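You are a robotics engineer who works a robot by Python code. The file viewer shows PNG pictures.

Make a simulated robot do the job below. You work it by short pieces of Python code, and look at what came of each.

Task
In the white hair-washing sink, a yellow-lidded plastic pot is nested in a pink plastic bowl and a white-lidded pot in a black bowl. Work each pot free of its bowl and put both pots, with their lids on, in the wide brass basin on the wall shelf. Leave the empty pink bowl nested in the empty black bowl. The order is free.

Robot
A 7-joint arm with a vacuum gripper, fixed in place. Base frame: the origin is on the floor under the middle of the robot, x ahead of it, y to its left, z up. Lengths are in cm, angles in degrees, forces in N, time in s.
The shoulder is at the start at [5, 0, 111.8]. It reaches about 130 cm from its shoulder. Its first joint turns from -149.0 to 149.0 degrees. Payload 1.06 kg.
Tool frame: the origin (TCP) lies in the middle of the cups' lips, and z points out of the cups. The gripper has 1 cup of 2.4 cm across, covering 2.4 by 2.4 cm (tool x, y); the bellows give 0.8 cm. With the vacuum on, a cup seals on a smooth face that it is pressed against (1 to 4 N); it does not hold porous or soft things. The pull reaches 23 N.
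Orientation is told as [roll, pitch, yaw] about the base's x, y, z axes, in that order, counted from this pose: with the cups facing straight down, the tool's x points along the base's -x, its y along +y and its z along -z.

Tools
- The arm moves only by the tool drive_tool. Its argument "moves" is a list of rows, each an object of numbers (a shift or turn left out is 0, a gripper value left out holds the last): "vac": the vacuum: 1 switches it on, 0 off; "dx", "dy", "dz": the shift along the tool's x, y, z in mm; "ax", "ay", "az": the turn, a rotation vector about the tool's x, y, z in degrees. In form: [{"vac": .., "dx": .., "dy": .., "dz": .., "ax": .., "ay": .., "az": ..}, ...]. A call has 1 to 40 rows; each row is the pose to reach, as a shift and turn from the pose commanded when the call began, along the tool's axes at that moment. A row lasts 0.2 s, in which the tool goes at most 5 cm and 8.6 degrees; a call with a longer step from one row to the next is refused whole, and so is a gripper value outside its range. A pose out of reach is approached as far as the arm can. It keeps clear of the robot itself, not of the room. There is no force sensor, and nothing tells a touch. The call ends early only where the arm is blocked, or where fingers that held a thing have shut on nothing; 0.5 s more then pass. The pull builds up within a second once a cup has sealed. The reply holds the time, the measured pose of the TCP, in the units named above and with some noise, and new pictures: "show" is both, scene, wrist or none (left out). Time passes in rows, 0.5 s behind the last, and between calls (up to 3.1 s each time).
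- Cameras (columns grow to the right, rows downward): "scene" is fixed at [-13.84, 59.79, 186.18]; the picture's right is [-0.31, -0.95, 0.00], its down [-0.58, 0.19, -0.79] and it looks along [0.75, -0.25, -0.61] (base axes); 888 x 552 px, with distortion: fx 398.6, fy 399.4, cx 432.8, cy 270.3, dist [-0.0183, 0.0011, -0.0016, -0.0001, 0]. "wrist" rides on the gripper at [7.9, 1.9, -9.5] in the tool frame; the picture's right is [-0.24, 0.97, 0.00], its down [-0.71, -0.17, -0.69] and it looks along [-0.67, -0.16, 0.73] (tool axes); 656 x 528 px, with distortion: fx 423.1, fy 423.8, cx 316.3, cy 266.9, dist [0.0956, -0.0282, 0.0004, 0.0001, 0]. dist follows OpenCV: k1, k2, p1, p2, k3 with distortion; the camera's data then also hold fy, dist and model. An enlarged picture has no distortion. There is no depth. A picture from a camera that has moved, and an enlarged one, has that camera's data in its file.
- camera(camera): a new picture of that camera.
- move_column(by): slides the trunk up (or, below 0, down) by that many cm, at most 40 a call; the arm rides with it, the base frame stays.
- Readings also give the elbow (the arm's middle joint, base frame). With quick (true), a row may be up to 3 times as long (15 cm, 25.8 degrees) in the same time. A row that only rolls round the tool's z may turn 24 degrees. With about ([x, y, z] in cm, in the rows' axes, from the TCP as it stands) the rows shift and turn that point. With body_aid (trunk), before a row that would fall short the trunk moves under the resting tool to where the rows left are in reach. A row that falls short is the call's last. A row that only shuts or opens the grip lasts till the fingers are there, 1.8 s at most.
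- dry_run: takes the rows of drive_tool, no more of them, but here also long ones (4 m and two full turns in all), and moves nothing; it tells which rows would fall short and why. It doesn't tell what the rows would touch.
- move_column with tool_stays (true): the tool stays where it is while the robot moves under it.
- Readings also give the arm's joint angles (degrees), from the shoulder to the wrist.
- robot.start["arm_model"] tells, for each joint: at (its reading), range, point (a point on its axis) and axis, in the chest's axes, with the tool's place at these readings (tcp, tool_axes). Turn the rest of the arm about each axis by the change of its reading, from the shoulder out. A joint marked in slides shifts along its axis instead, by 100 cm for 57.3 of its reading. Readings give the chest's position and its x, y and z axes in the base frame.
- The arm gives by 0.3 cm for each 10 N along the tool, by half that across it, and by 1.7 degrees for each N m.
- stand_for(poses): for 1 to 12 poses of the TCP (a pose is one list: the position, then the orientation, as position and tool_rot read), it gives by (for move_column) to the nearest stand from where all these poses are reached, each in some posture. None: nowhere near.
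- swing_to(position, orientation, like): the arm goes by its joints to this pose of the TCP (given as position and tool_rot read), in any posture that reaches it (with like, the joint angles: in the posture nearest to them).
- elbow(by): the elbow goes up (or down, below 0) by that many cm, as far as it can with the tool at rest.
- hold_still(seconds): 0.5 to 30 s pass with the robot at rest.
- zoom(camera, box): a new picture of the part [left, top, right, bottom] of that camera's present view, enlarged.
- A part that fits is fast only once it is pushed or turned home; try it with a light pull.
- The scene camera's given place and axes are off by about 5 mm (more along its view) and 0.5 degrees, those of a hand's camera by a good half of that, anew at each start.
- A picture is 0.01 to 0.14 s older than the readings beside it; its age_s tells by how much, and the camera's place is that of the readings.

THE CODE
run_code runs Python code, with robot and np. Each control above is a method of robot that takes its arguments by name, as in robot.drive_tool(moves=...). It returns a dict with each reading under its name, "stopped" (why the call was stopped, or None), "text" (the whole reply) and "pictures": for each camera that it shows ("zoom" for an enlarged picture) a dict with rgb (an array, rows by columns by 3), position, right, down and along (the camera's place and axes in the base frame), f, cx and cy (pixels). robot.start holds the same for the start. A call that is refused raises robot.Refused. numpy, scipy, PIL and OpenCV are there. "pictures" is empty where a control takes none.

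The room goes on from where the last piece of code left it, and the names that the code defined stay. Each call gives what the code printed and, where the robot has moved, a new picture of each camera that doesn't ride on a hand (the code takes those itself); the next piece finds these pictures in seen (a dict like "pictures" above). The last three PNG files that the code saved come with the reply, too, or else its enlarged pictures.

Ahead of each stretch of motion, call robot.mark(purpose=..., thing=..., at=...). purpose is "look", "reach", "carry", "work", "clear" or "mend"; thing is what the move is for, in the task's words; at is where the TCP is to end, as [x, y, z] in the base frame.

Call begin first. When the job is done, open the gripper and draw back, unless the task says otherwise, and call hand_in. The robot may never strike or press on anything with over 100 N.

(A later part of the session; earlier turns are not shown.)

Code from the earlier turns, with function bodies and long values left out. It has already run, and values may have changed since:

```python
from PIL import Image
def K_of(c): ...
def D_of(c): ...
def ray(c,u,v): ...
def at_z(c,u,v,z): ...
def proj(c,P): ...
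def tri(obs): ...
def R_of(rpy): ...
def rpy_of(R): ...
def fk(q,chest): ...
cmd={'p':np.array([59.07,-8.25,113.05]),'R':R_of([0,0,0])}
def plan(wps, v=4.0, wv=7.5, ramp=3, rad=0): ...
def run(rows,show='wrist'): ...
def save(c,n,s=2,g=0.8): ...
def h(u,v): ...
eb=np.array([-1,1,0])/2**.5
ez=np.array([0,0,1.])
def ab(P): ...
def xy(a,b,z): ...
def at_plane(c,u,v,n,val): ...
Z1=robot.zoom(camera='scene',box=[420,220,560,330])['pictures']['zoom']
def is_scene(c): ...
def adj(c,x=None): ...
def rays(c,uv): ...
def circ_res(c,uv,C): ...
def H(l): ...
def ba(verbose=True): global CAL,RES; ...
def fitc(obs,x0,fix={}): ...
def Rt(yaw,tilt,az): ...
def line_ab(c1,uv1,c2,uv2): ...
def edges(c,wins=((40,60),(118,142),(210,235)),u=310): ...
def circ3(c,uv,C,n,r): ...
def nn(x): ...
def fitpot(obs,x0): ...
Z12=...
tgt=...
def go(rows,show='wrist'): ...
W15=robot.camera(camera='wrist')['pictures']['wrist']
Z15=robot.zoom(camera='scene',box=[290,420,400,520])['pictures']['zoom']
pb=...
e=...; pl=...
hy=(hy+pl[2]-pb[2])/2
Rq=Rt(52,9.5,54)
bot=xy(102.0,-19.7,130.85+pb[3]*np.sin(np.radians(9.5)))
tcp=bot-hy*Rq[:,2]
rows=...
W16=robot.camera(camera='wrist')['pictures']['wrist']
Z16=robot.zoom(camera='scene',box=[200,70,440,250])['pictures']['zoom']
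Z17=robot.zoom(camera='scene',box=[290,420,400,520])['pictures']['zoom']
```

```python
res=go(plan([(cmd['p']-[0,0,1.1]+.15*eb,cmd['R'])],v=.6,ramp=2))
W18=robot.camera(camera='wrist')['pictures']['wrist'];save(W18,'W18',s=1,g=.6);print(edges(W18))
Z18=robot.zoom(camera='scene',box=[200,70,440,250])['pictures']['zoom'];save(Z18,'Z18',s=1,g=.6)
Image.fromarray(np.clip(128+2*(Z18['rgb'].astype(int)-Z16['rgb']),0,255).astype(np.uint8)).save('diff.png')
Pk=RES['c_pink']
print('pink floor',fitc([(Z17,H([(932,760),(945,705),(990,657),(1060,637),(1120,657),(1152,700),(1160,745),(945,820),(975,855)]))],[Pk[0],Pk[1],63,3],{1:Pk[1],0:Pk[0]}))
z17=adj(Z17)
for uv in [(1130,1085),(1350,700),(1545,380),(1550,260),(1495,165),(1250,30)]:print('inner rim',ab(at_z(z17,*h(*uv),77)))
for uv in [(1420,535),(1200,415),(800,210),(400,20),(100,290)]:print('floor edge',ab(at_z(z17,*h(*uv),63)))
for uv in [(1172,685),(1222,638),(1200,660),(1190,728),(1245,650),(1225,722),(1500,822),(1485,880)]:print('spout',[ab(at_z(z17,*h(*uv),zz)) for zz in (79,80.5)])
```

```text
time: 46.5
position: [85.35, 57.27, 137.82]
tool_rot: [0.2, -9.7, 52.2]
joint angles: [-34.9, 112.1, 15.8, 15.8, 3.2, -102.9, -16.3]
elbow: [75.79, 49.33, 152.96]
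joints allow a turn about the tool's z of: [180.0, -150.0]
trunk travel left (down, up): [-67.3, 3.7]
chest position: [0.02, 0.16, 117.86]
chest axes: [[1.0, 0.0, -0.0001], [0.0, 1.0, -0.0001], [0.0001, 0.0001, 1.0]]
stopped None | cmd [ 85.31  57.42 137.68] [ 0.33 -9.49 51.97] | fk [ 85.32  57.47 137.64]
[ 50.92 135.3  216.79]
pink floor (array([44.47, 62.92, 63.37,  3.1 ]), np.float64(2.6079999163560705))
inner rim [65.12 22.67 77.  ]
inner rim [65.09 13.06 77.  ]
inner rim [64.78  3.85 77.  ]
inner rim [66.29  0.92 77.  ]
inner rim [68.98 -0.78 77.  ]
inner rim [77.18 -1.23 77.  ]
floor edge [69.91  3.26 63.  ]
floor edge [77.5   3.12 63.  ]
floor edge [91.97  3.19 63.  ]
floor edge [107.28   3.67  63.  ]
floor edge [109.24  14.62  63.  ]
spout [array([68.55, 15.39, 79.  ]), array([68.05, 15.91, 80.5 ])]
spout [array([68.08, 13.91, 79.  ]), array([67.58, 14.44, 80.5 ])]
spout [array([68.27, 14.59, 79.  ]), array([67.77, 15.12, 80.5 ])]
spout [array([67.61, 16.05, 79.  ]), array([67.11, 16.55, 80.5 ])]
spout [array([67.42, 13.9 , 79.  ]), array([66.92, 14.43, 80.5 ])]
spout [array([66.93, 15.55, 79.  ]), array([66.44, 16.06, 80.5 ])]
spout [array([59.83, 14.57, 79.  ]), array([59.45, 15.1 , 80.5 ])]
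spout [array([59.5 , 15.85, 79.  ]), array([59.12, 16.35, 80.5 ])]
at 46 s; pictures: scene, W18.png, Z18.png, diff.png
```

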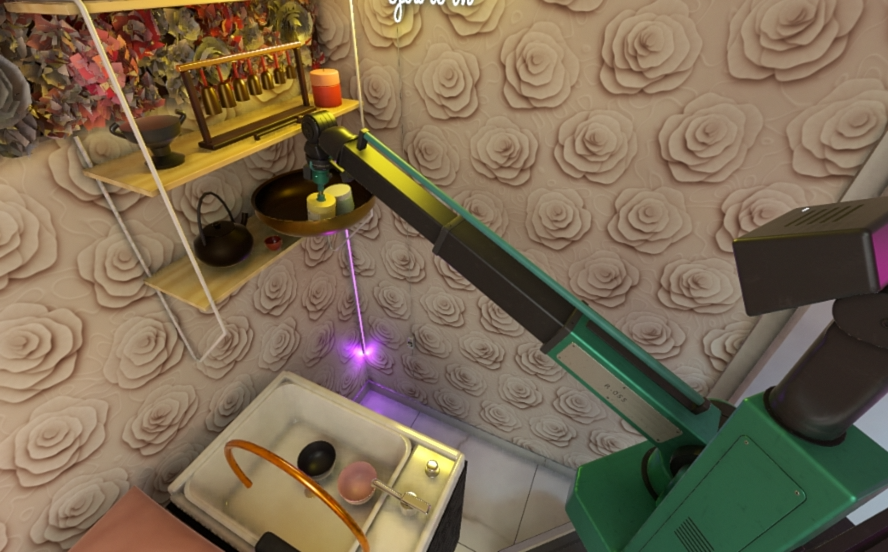

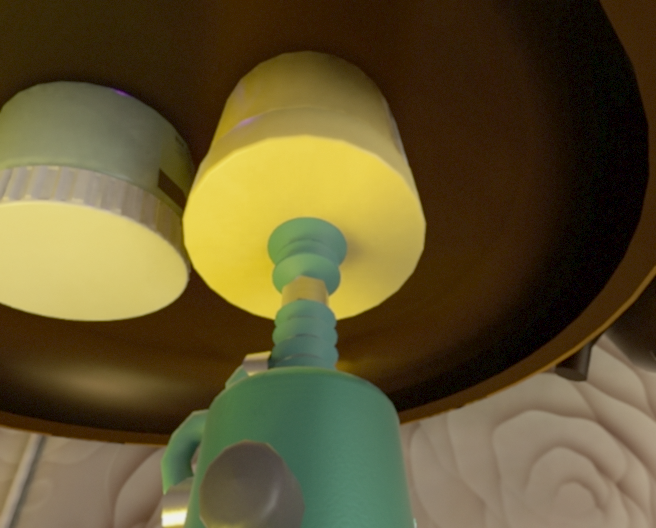

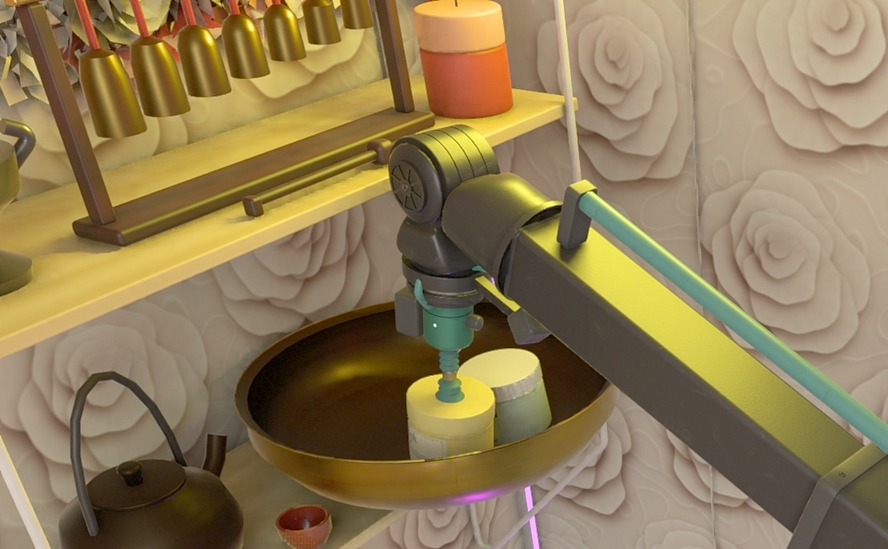

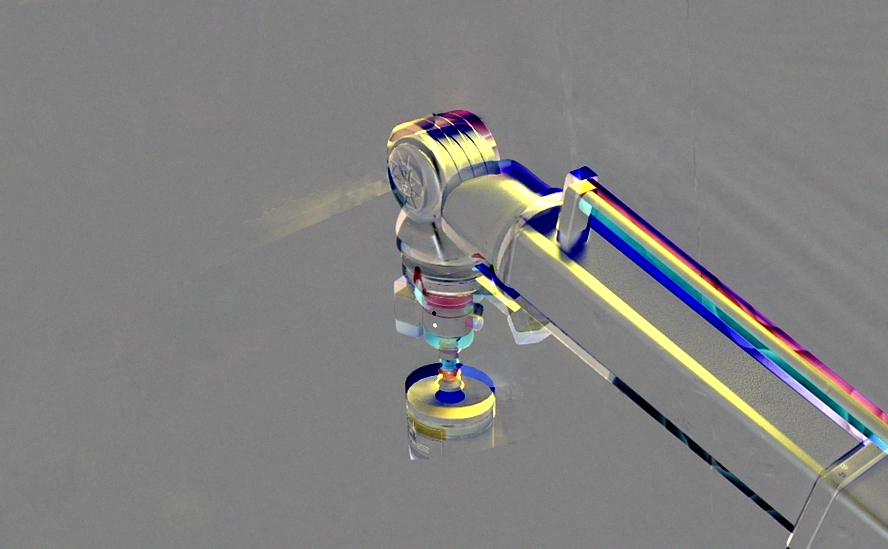

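```python
t=cmd['R'].T@np.array([0,0,-1.5]);dn=dict(dx=float(t[0]),dy=float(t[1]),dz=float(t[2]))
res=go([dict(dn,vac=1),dict(dn,vac=1),dict(dn,vac=0)])
W19=robot.camera(camera='wrist')['pictures']['wrist'];save(W19,'W19',s=1,g=.6)
Z19=robot.zoom(camera='scene',box=[200,70,440,250])['pictures']['zoom'];save(Z19,'Z19',s=1,g=.6)
# overlay a simple arm model on an earlier picture to size the forearm
from PIL import ImageDraw
def arm_frame(tcp,R,zsh):
    Wc=np.array(tcp)-19.3*R[:,2];u=np.array([5,0,zsh])-Wc;u/=np.linalg.norm(u)
    l=np.cross(u,ez);l/=np.linalg.norm(l);return Wc,u,l,np.cross(l,u)
def overlay(c,tcp,R,zsh):
    Wc,u,l,up=arm_frame(tcp,R,zsh);t=np.linspace(0,2*np.pi,60)[:,None]
    im=Image.fromarray((255*(c['rgb']/255.)**.6).astype(np.uint8)).resize((1776,1098),Image.LANCZOS);dr=ImageDraw.Draw(im)
    cur=[Wc+9.3*u+4.5*(np.cos(t)*l+np.sin(t)*up),Wc+4*u+3.8*(np.cos(t)*l+np.sin(t)*up),Wc+3*l+3.1*(np.cos(t)*u+np.sin(t)*up),Wc-3*l+3.1*(np.cos(t)*u+np.sin(t)*up)]
    for s in (10,20):cur.append(np.array([Wc+s*u+3*i*l+3.5*j*up for i,j in((1,1),(1,-1),(-1,-1),(-1,1),(1,1))]))
    for q in cur:dr.line([tuple(p) for p in proj(adj(c),q)*2+.5],fill=(255,0,0),width=2)
    return im
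a1=overlay(Z1,[56.1,27.99,115.76],R_of([0,0,105]),121.31).crop((400,50,1500,1050));a2=overlay(Z12,[44.6,62.88,75.88],R_of([0,0,105]),121.31).crop((450,0,1450,1000))
im=Image.new('RGB',(2100,1000));im.paste(a1,(0,0));im.paste(a2,(1100,0));im.save('ov.png')
```

```text
time: 47.5
position: [85.23, 57.24, 137.5]
tool_rot: [0.2, -9.7, 52.2]
joint angles: [-34.9, 112.1, 15.8, 15.8, 3.2, -102.9, -16.3]
elbow: [75.88, 49.38, 152.56]
joints allow a turn about the tool's z of: [180.0, -150.0]
trunk travel left (down, up): [-67.3, 3.7]
chest position: [0.01, 0.16, 117.87]
chest axes: [[1.0, 0.0, 0.0], [0.0, 1.0, -0.0001], [0.0, 0.0001, 1.0]]
stopped None | cmd [ 85.31  57.42 137.53] [ 0.33 -9.49 51.97] | fk [ 85.31  57.47 137.65]
at 48 s; pictures: scene, W19.png, Z19.png
```

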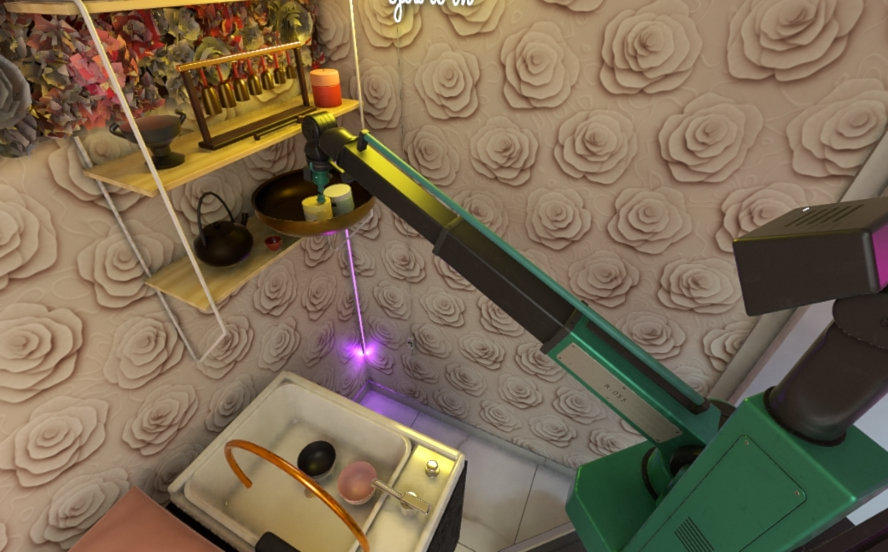

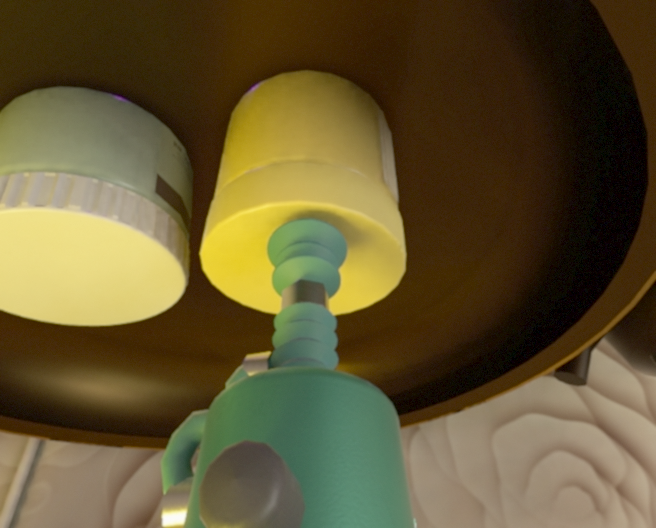

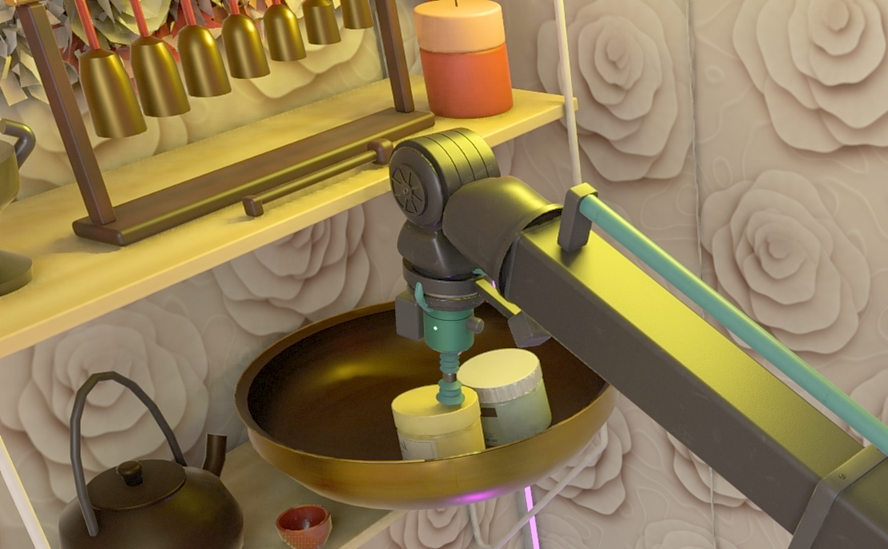

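View /workdir/runs/start0/ov.png

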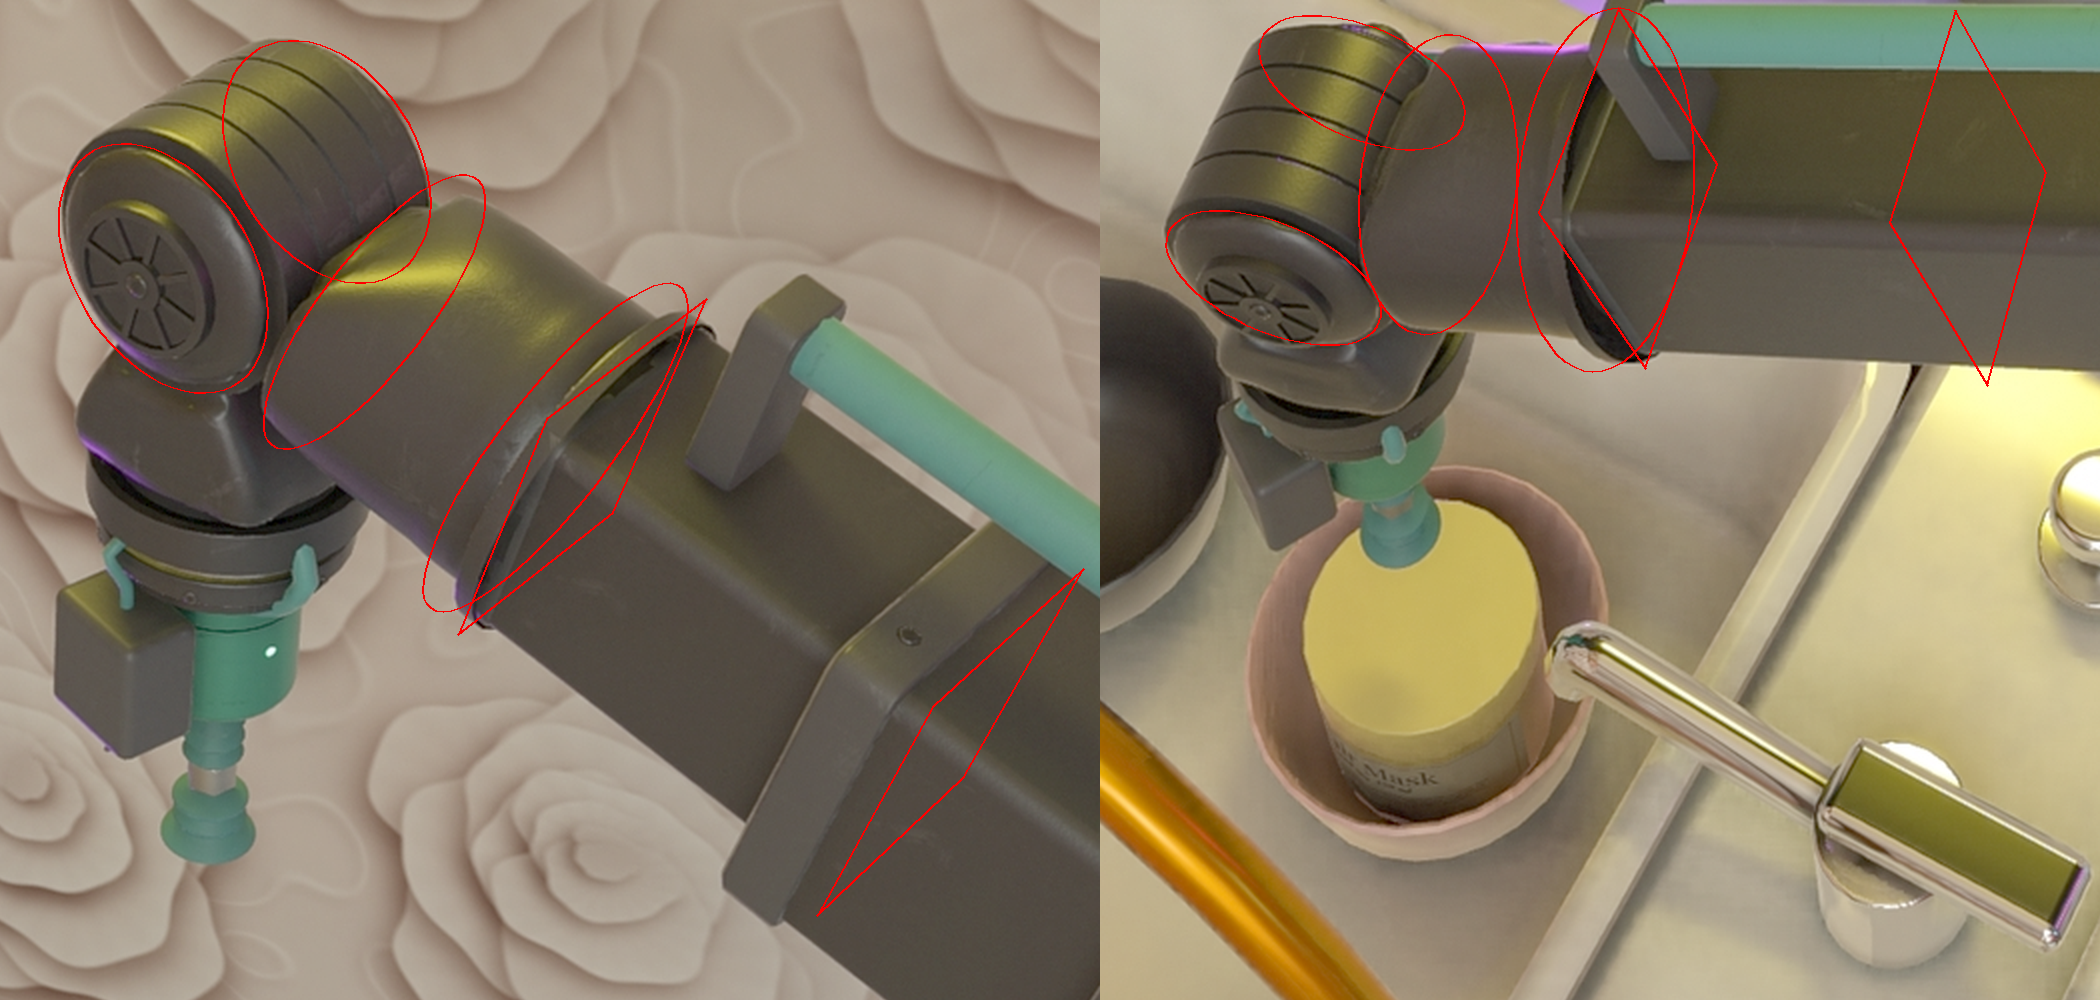

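```python
end=xy(84,-14,140.5)
robot.mark(purpose='clear',thing='yellow-lidded pot',at=[float(v) for v in end])
res=go(plan([(xy(99.8,-19.7,140.8),cmd['R']),(end,cmd['R'])],v=3.5,rad=3),show='none')
pick=Pk[:3]*[1,1,0]+xy(.55,-.7,63.1)
robot.mark(purpose='reach',thing='pink bowl',at=[float(v) for v in pick])
z0=res['chest position'][2]
res=robot.move_column(by=-6.5);print(res['text'])
cmd['p']=cmd['p']+[0,0,res['chest position'][2]-z0]
Rb=R_of([0,0,-15])
rows=plan([(xy(77.5,10.5,84),Rb),(pick+[0,0,5],Rb)],v=4.5,rad=8,ramp=4)
res=go(rows)
W20=robot.camera(camera='wrist')['pictures']['wrist'];save(W20,'W20')
Z20=robot.zoom(camera='scene',box=[290,420,430,530])['pictures']['zoom'];save(Z20,'Z20')
Z21=robot.zoom(camera='scene',box=[245,160,385,245])['pictures']['zoom'];save(Z21,'Z21',s=1,g=.6)
```

```text
time: 49.8
position: [69.32, 49.59, 140.46]
tool_rot: [0.2, -9.6, 52.1]
joint angles: [-36.9, 118.1, 11.6, 11.6, 2.9, -108.7, -14.1]
elbow: [60.3, 41.41, 155.03]
joints allow a turn about the tool's z of: [180.0, -150.0]
trunk travel left (down, up): [-67.3, 3.7]
chest position: [0.01, 0.16, 117.86]
chest axes: [[1.0, 0.0, 0.0], [0.0, 1.0, -0.0001], [0.0, 0.0001, 1.0]]
stopped None | cmd [ 69.3  49.5 140.5] [ 0.33 -9.49 51.97] | fk [ 69.39  49.66 140.52]
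time: 51.2
position: [69.36, 49.6, 134.11]
tool_rot: [0.1, -9.7, 52.2]
joint angles: [-37.0, 118.1, 11.6, 11.6, 2.9, -108.8, -14.0]
elbow: [60.3, 41.52, 148.34]
trunk travel left (down, up): [-60.8, 10.2]
chest position: [-0.09, 0.01, 111.46]
chest axes: [[1.0, 0.0, 0.0], [0.0, 1.0, 0.0], [0.0, 0.0, 1.0]]
time: 55.6
position: [45.33, 62.93, 68.0]
tool_rot: [-0.1, -0.2, -15.0]
joint angles: [-57.4, 72.1, 8.7, 8.7, -0.2, -72.2, 72.4]
elbow: [40.25, 54.72, 90.34]
joints allow a turn about the tool's z of: [100.0, -240.0]
trunk travel left (down, up): [-60.8, 10.2]
chest position: [-0.1, 0.03, 111.46]
chest axes: [[1.0, 0.0, 0.0001], [0.0, 1.0, -0.0002], [-0.0001, 0.0002, 1.0]]
stopped None | cmd [45.35 62.81 68.1 ] [  0.   0. -15.] | fk [45.11 62.79 68.07]
at 56 s; pictures: scene, W20.png, Z20.png, Z21.png
```

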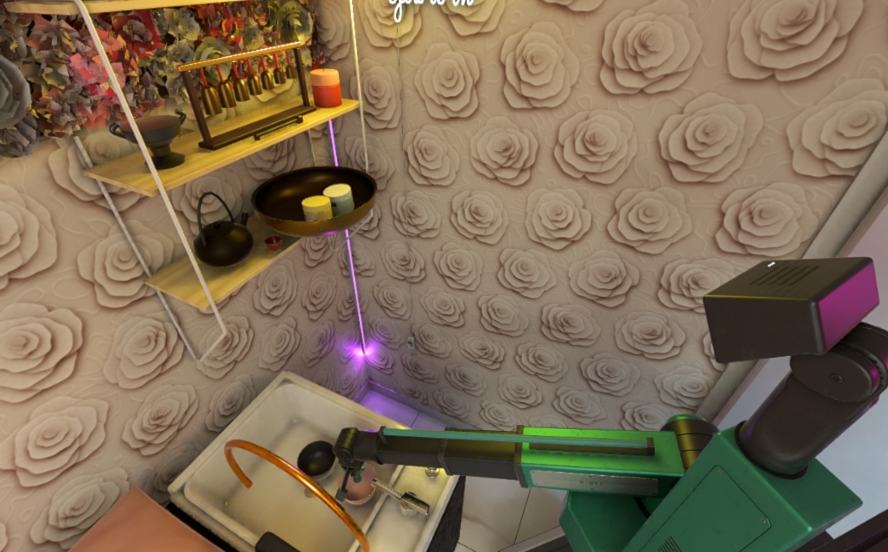

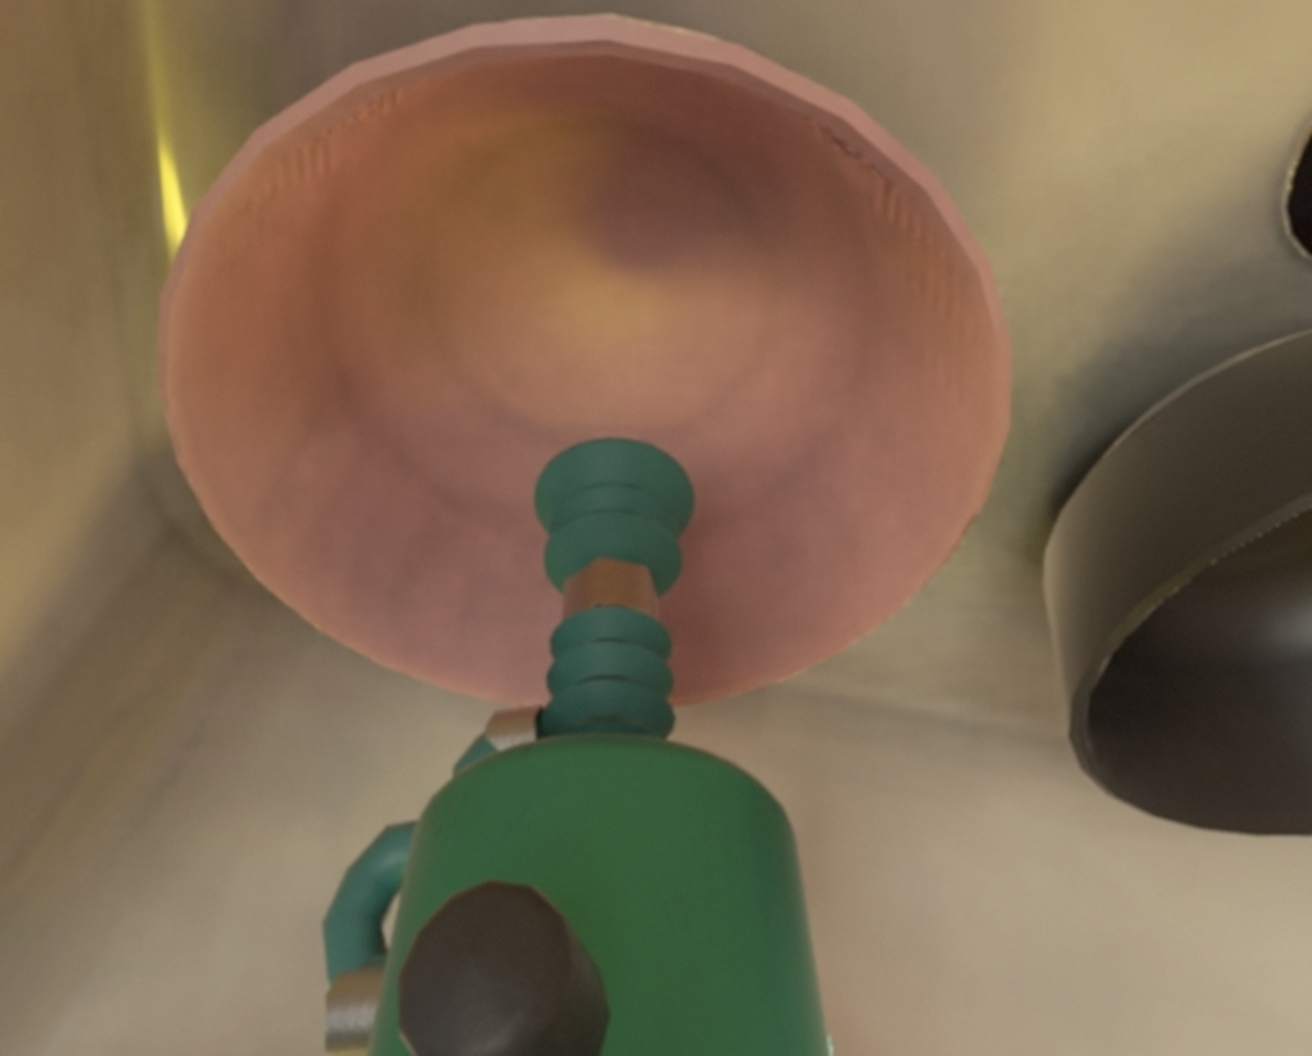

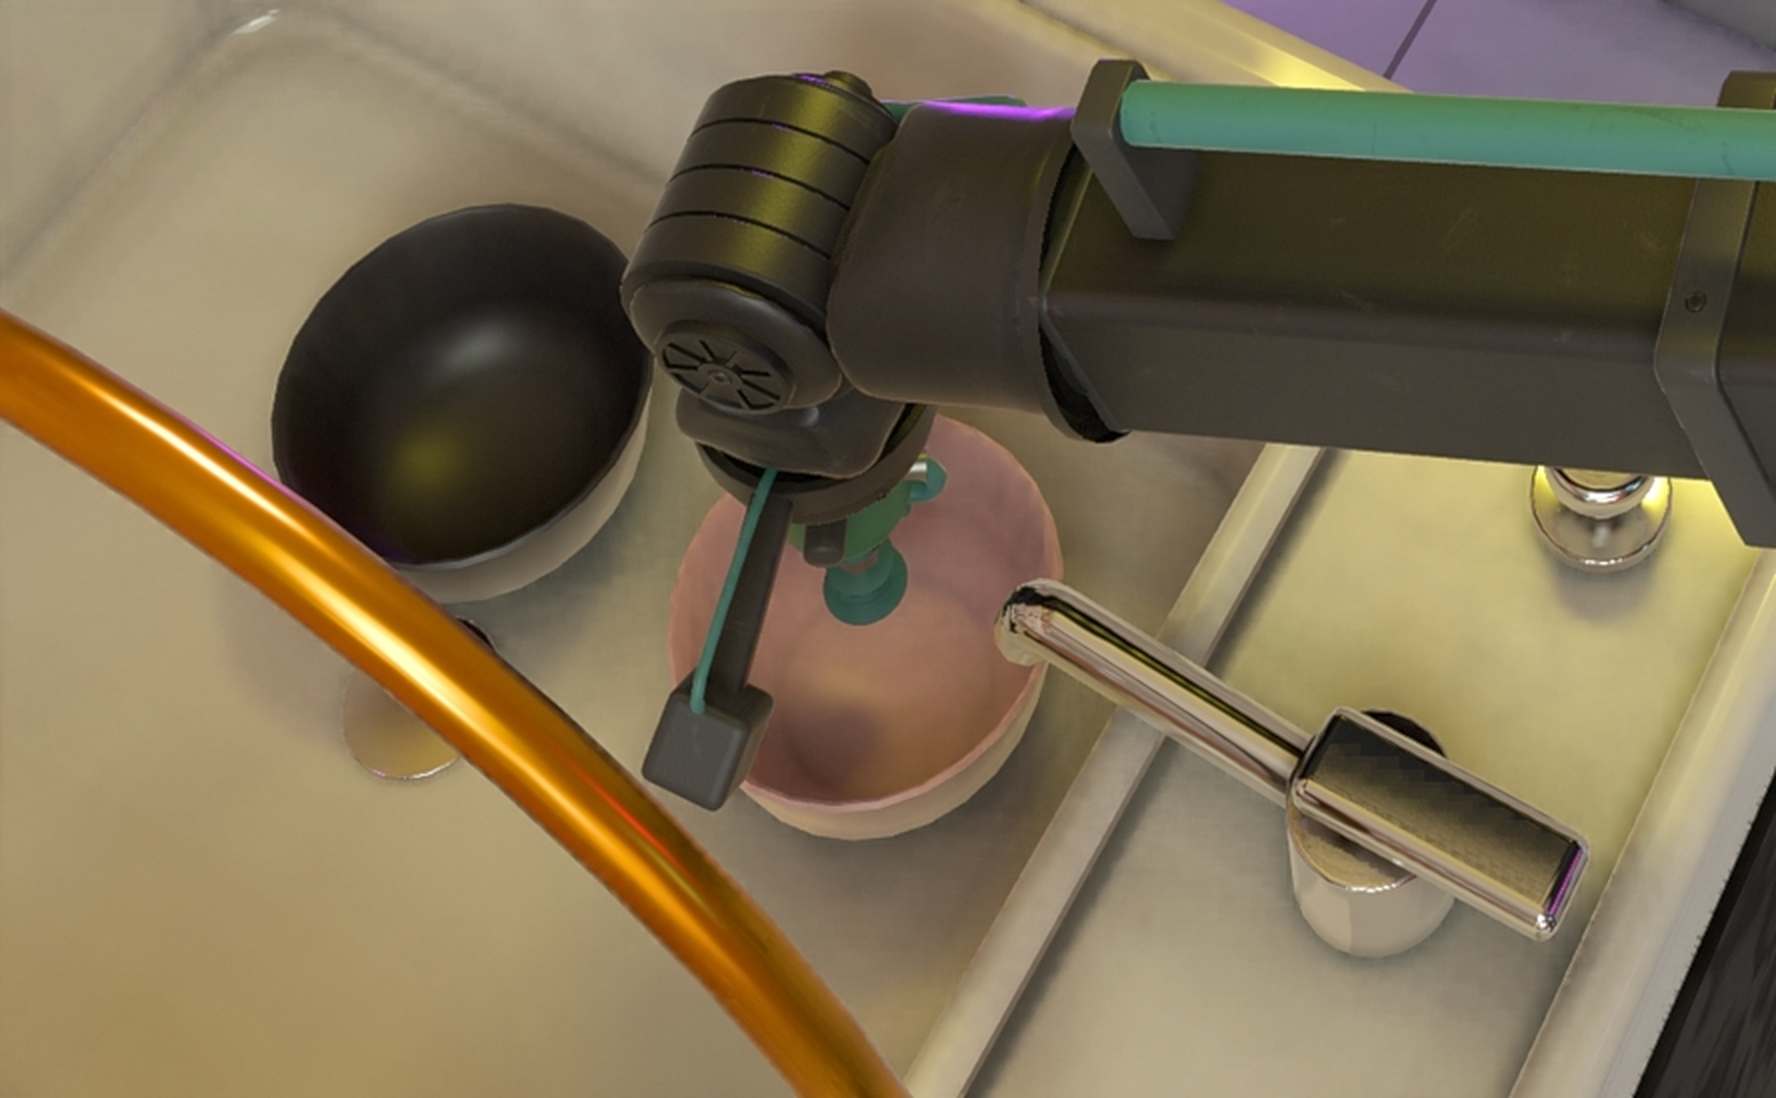

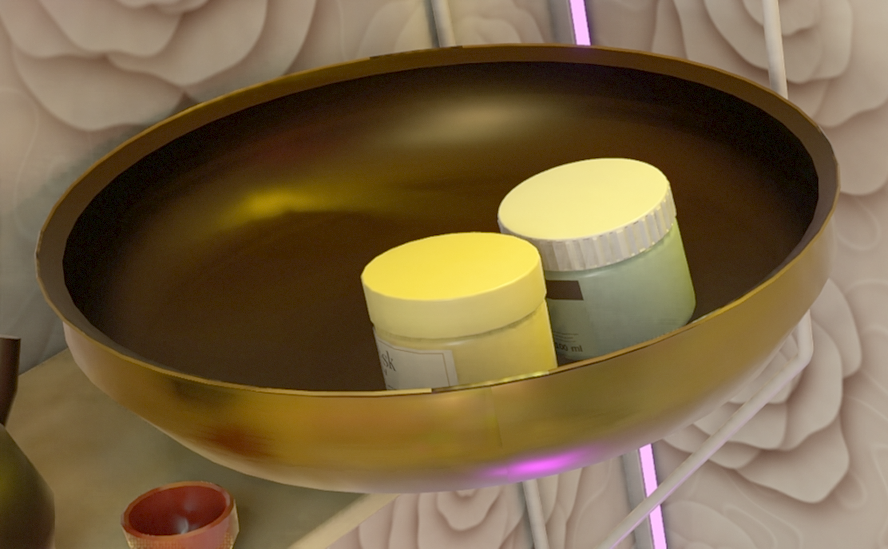

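```python
rim20=H([(160,335),(185,235),(260,125),(355,63),(480,23),(610,14),(735,42),(850,98),(940,178),(1000,300),(1010,400),(975,515),(900,608),(790,676),(480,698),(350,648),(245,565),(180,460)])
rc,e=fitc([(W20,rim20)],Pk,{3:5.72});print('rim',rc,e)
fl,e=fitc([(W20,H([(425,285),(445,360),(510,413),(600,432),(690,420),(750,380),(778,300),(745,195),(690,145),(490,160)]))],[rc[0],rc[1],63.3,3.1],{0:rc[0],1:rc[1]});print('floor',fl,e)
cmd['p']=np.array([45.3,62.88,68.03])
pick=np.array([45.25,62.85,63.1])
rows=plan([(pick,cmd['R'])],v=1.2);rows[-2]['vac']=1
res=go(rows)
W22=robot.camera(camera='wrist')['pictures']['wrist'];save(W22,'W22');print(edges(W20),edges(W22))
Z22=robot.zoom(camera='scene',box=[290,420,430,530])['pictures']['zoom'];save(Z22,'Z22')
```

```text
rim [44.53 62.73 68.38  5.72] 1.6638017161367826
floor [44.53 62.73 63.33  3.19] 5.30746618239875
time: 57.4
position: [45.29, 62.79, 63.32]
tool_rot: [-0.1, -0.2, -15.0]
joint angles: [-57.3, 68.8, 9.2, 9.2, -0.2, -68.9, 72.4]
elbow: [40.4, 54.83, 86.24]
joints allow a turn about the tool's z of: [100.0, -240.0]
trunk travel left (down, up): [-60.8, 10.2]
chest position: [-0.1, 0.01, 111.47]
chest axes: [[1.0, 0.0, 0.0001], [0.0, 1.0, 0.0], [-0.0001, 0.0, 1.0]]
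stopped None | cmd [45.25 62.85 63.1 ] [  0.   0. -15.] | fk [45.28 62.8  63.2 ]
[ 59.29 134.21 218.58] [ 52.62 136.49 217.57]
at 57 s; pictures: scene, W22.png, Z22.png
```

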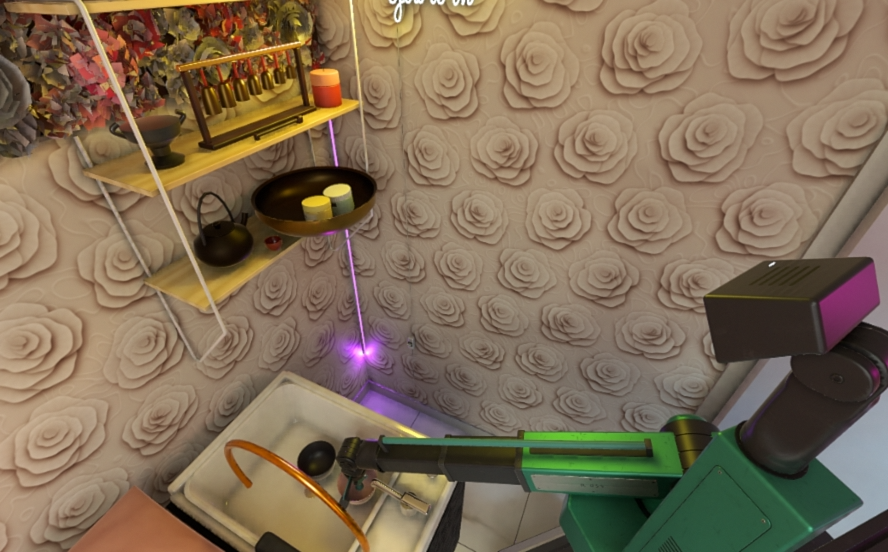

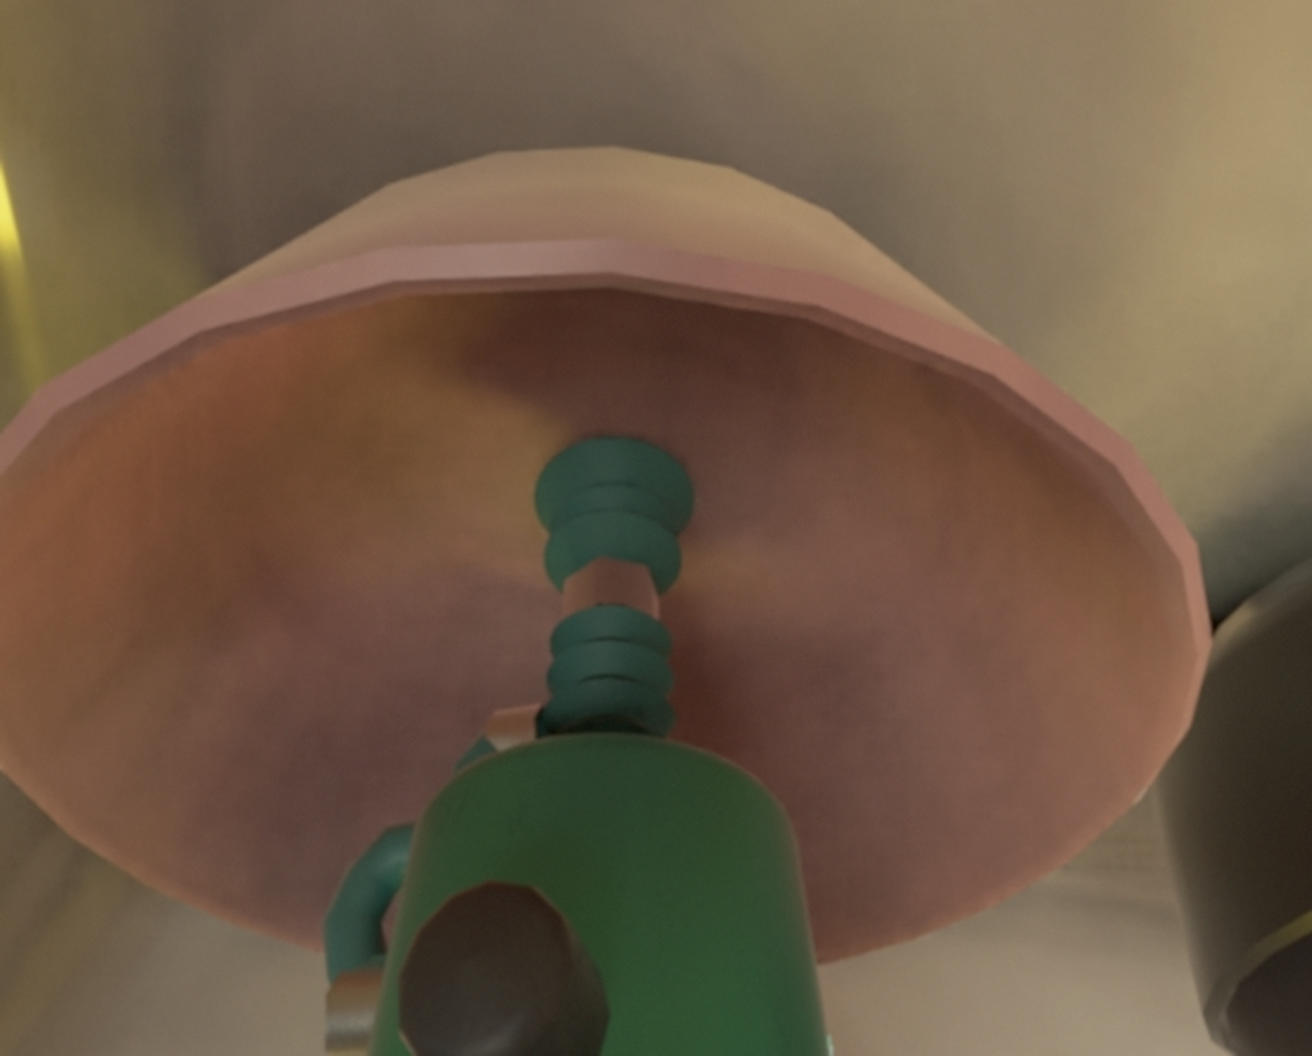

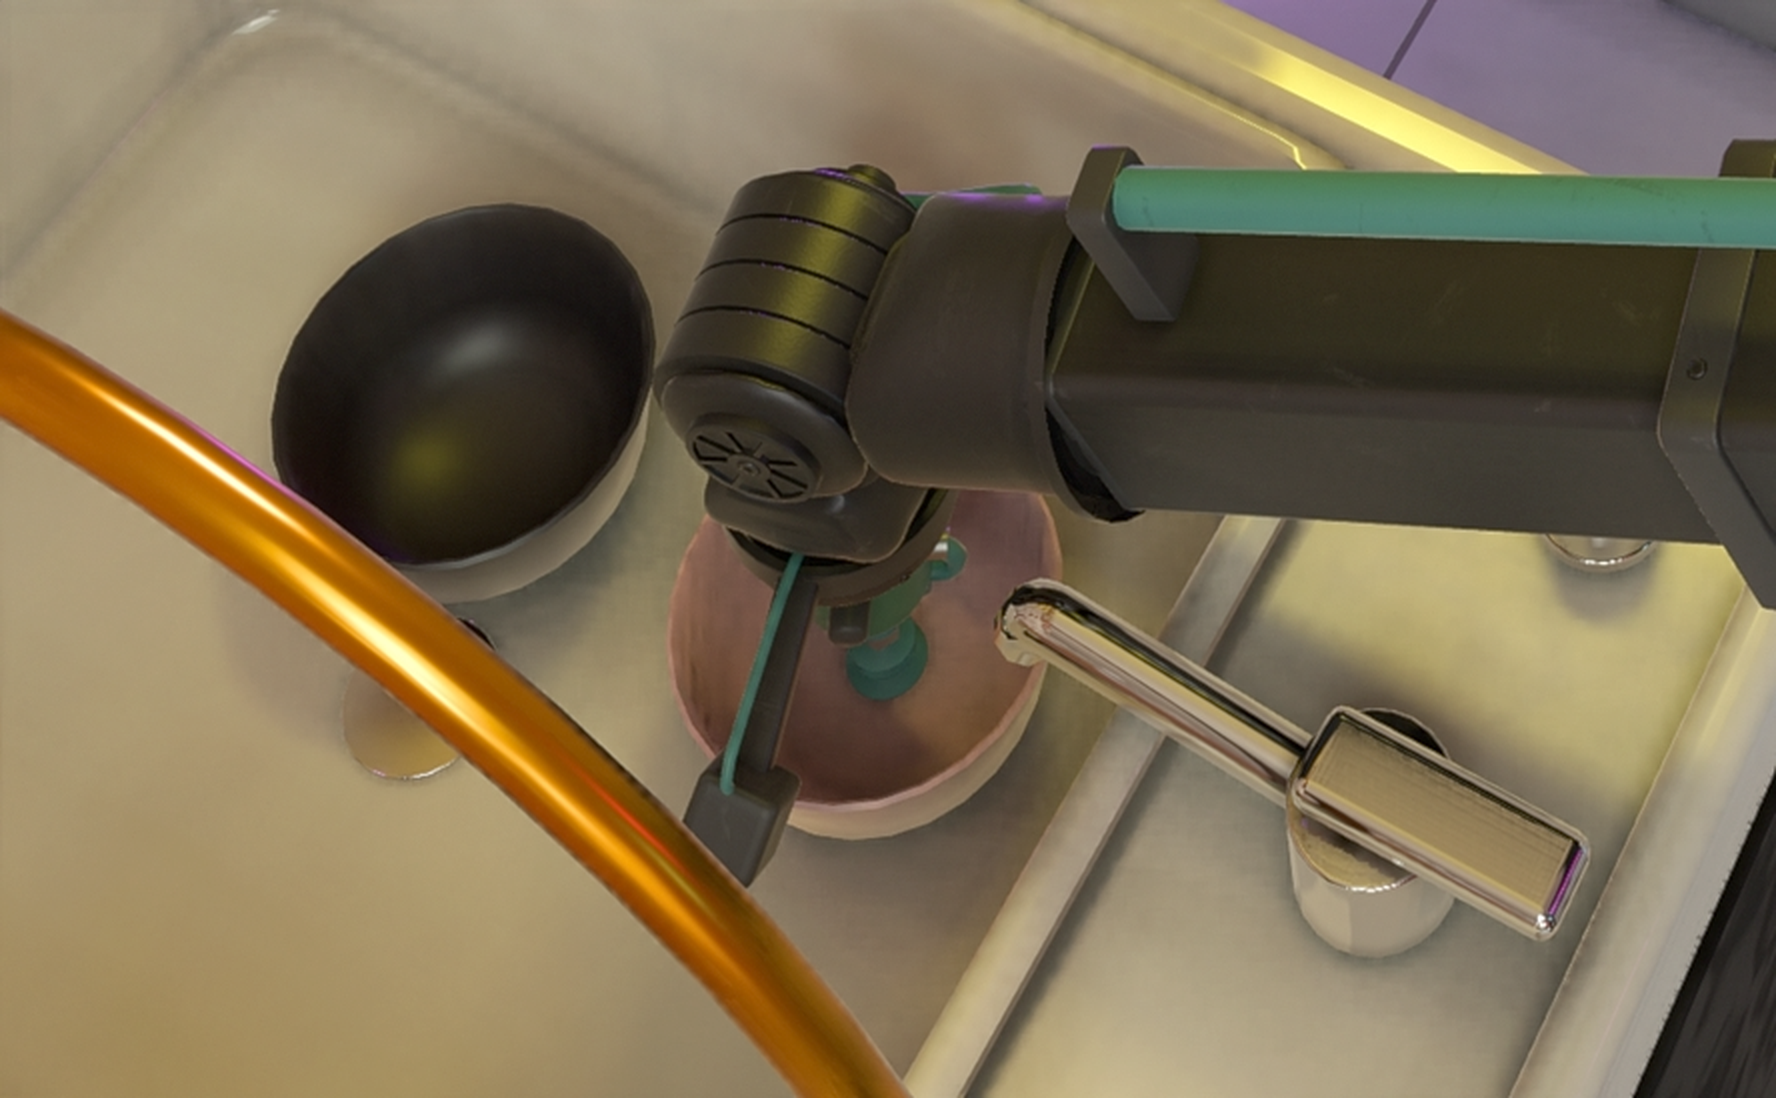

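```python
off=(RES['c_black']-RES['c_pink'])[:3]*[1,1,0];print(off)
dest=pick+off;dest[2]=63.25
robot.mark(purpose='carry',thing='pink bowl',at=[float(v) for v in dest+[0,0,1.2]])
res=go([dict(vac=1)]+plan([(pick+[0,0,2.6],cmd['R'])],v=1.2,ramp=2))
e0=edges(W22,((65,82),(130,150)));e1=edges(res['pictures']['wrist'],((65,82),(130,150)));print(e0,e1)
if np.abs(e0-e1).max()<4:
    res=go(plan([(pick+[0,0,7.6],cmd['R']),(dest+[0,0,7.45],cmd['R']),(dest+[0,0,3],cmd['R'])],v=2.2,rad=2.5))
W23=robot.camera(camera='wrist')['pictures']['wrist'];save(W23,'W23')
Z23=robot.zoom(camera='scene',box=[265,410,385,510])['pictures']['zoom'];save(Z23,'Z23')
```

```text
[10.67 10.64 -0.  ]
time: 58.8
position: [45.41, 62.95, 65.7]
tool_rot: [-0.1, -0.2, -15.0]
joint angles: [-57.4, 70.5, 9.0, 9.0, -0.2, -70.6, 72.4]
elbow: [40.22, 54.99, 88.36]
joints allow a turn about the tool's z of: [100.0, -240.0]
trunk travel left (down, up): [-60.8, 10.2]
chest position: [-0.1, 0.02, 111.46]
chest axes: [[1.0, 0.0, 0.0001], [0.0, 1.0, -0.0001], [-0.0001, 0.0001, 1.0]]
stopped None | cmd [45.25 62.85 65.7 ] [  0.   0. -15.] | fk [45.26 63.02 65.65]
[ 73.34 136.49] [ 73.24 135.66]
time: 61.9
position: [55.94, 73.46, 66.3]
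tool_rot: [-0.1, -0.2, -15.0]
joint angles: [-55.3, 73.9, 12.9, 12.9, -0.2, -73.9, 70.3]
elbow: [50.64, 65.62, 88.42]
joints allow a turn about the tool's z of: [100.0, -240.0]
trunk travel left (down, up): [-60.8, 10.2]
chest position: [-0.1, 0.02, 111.46]
chest axes: [[1.0, 0.0, 0.0001], [0.0, 1.0, -0.0001], [-0.0001, 0.0001, 1.0]]
stopped None | cmd [55.92 73.49 66.25] [  0.   0. -15.] | fk [55.83 73.47 66.36]
at 62 s; pictures: scene, W23.png, Z23.png
```

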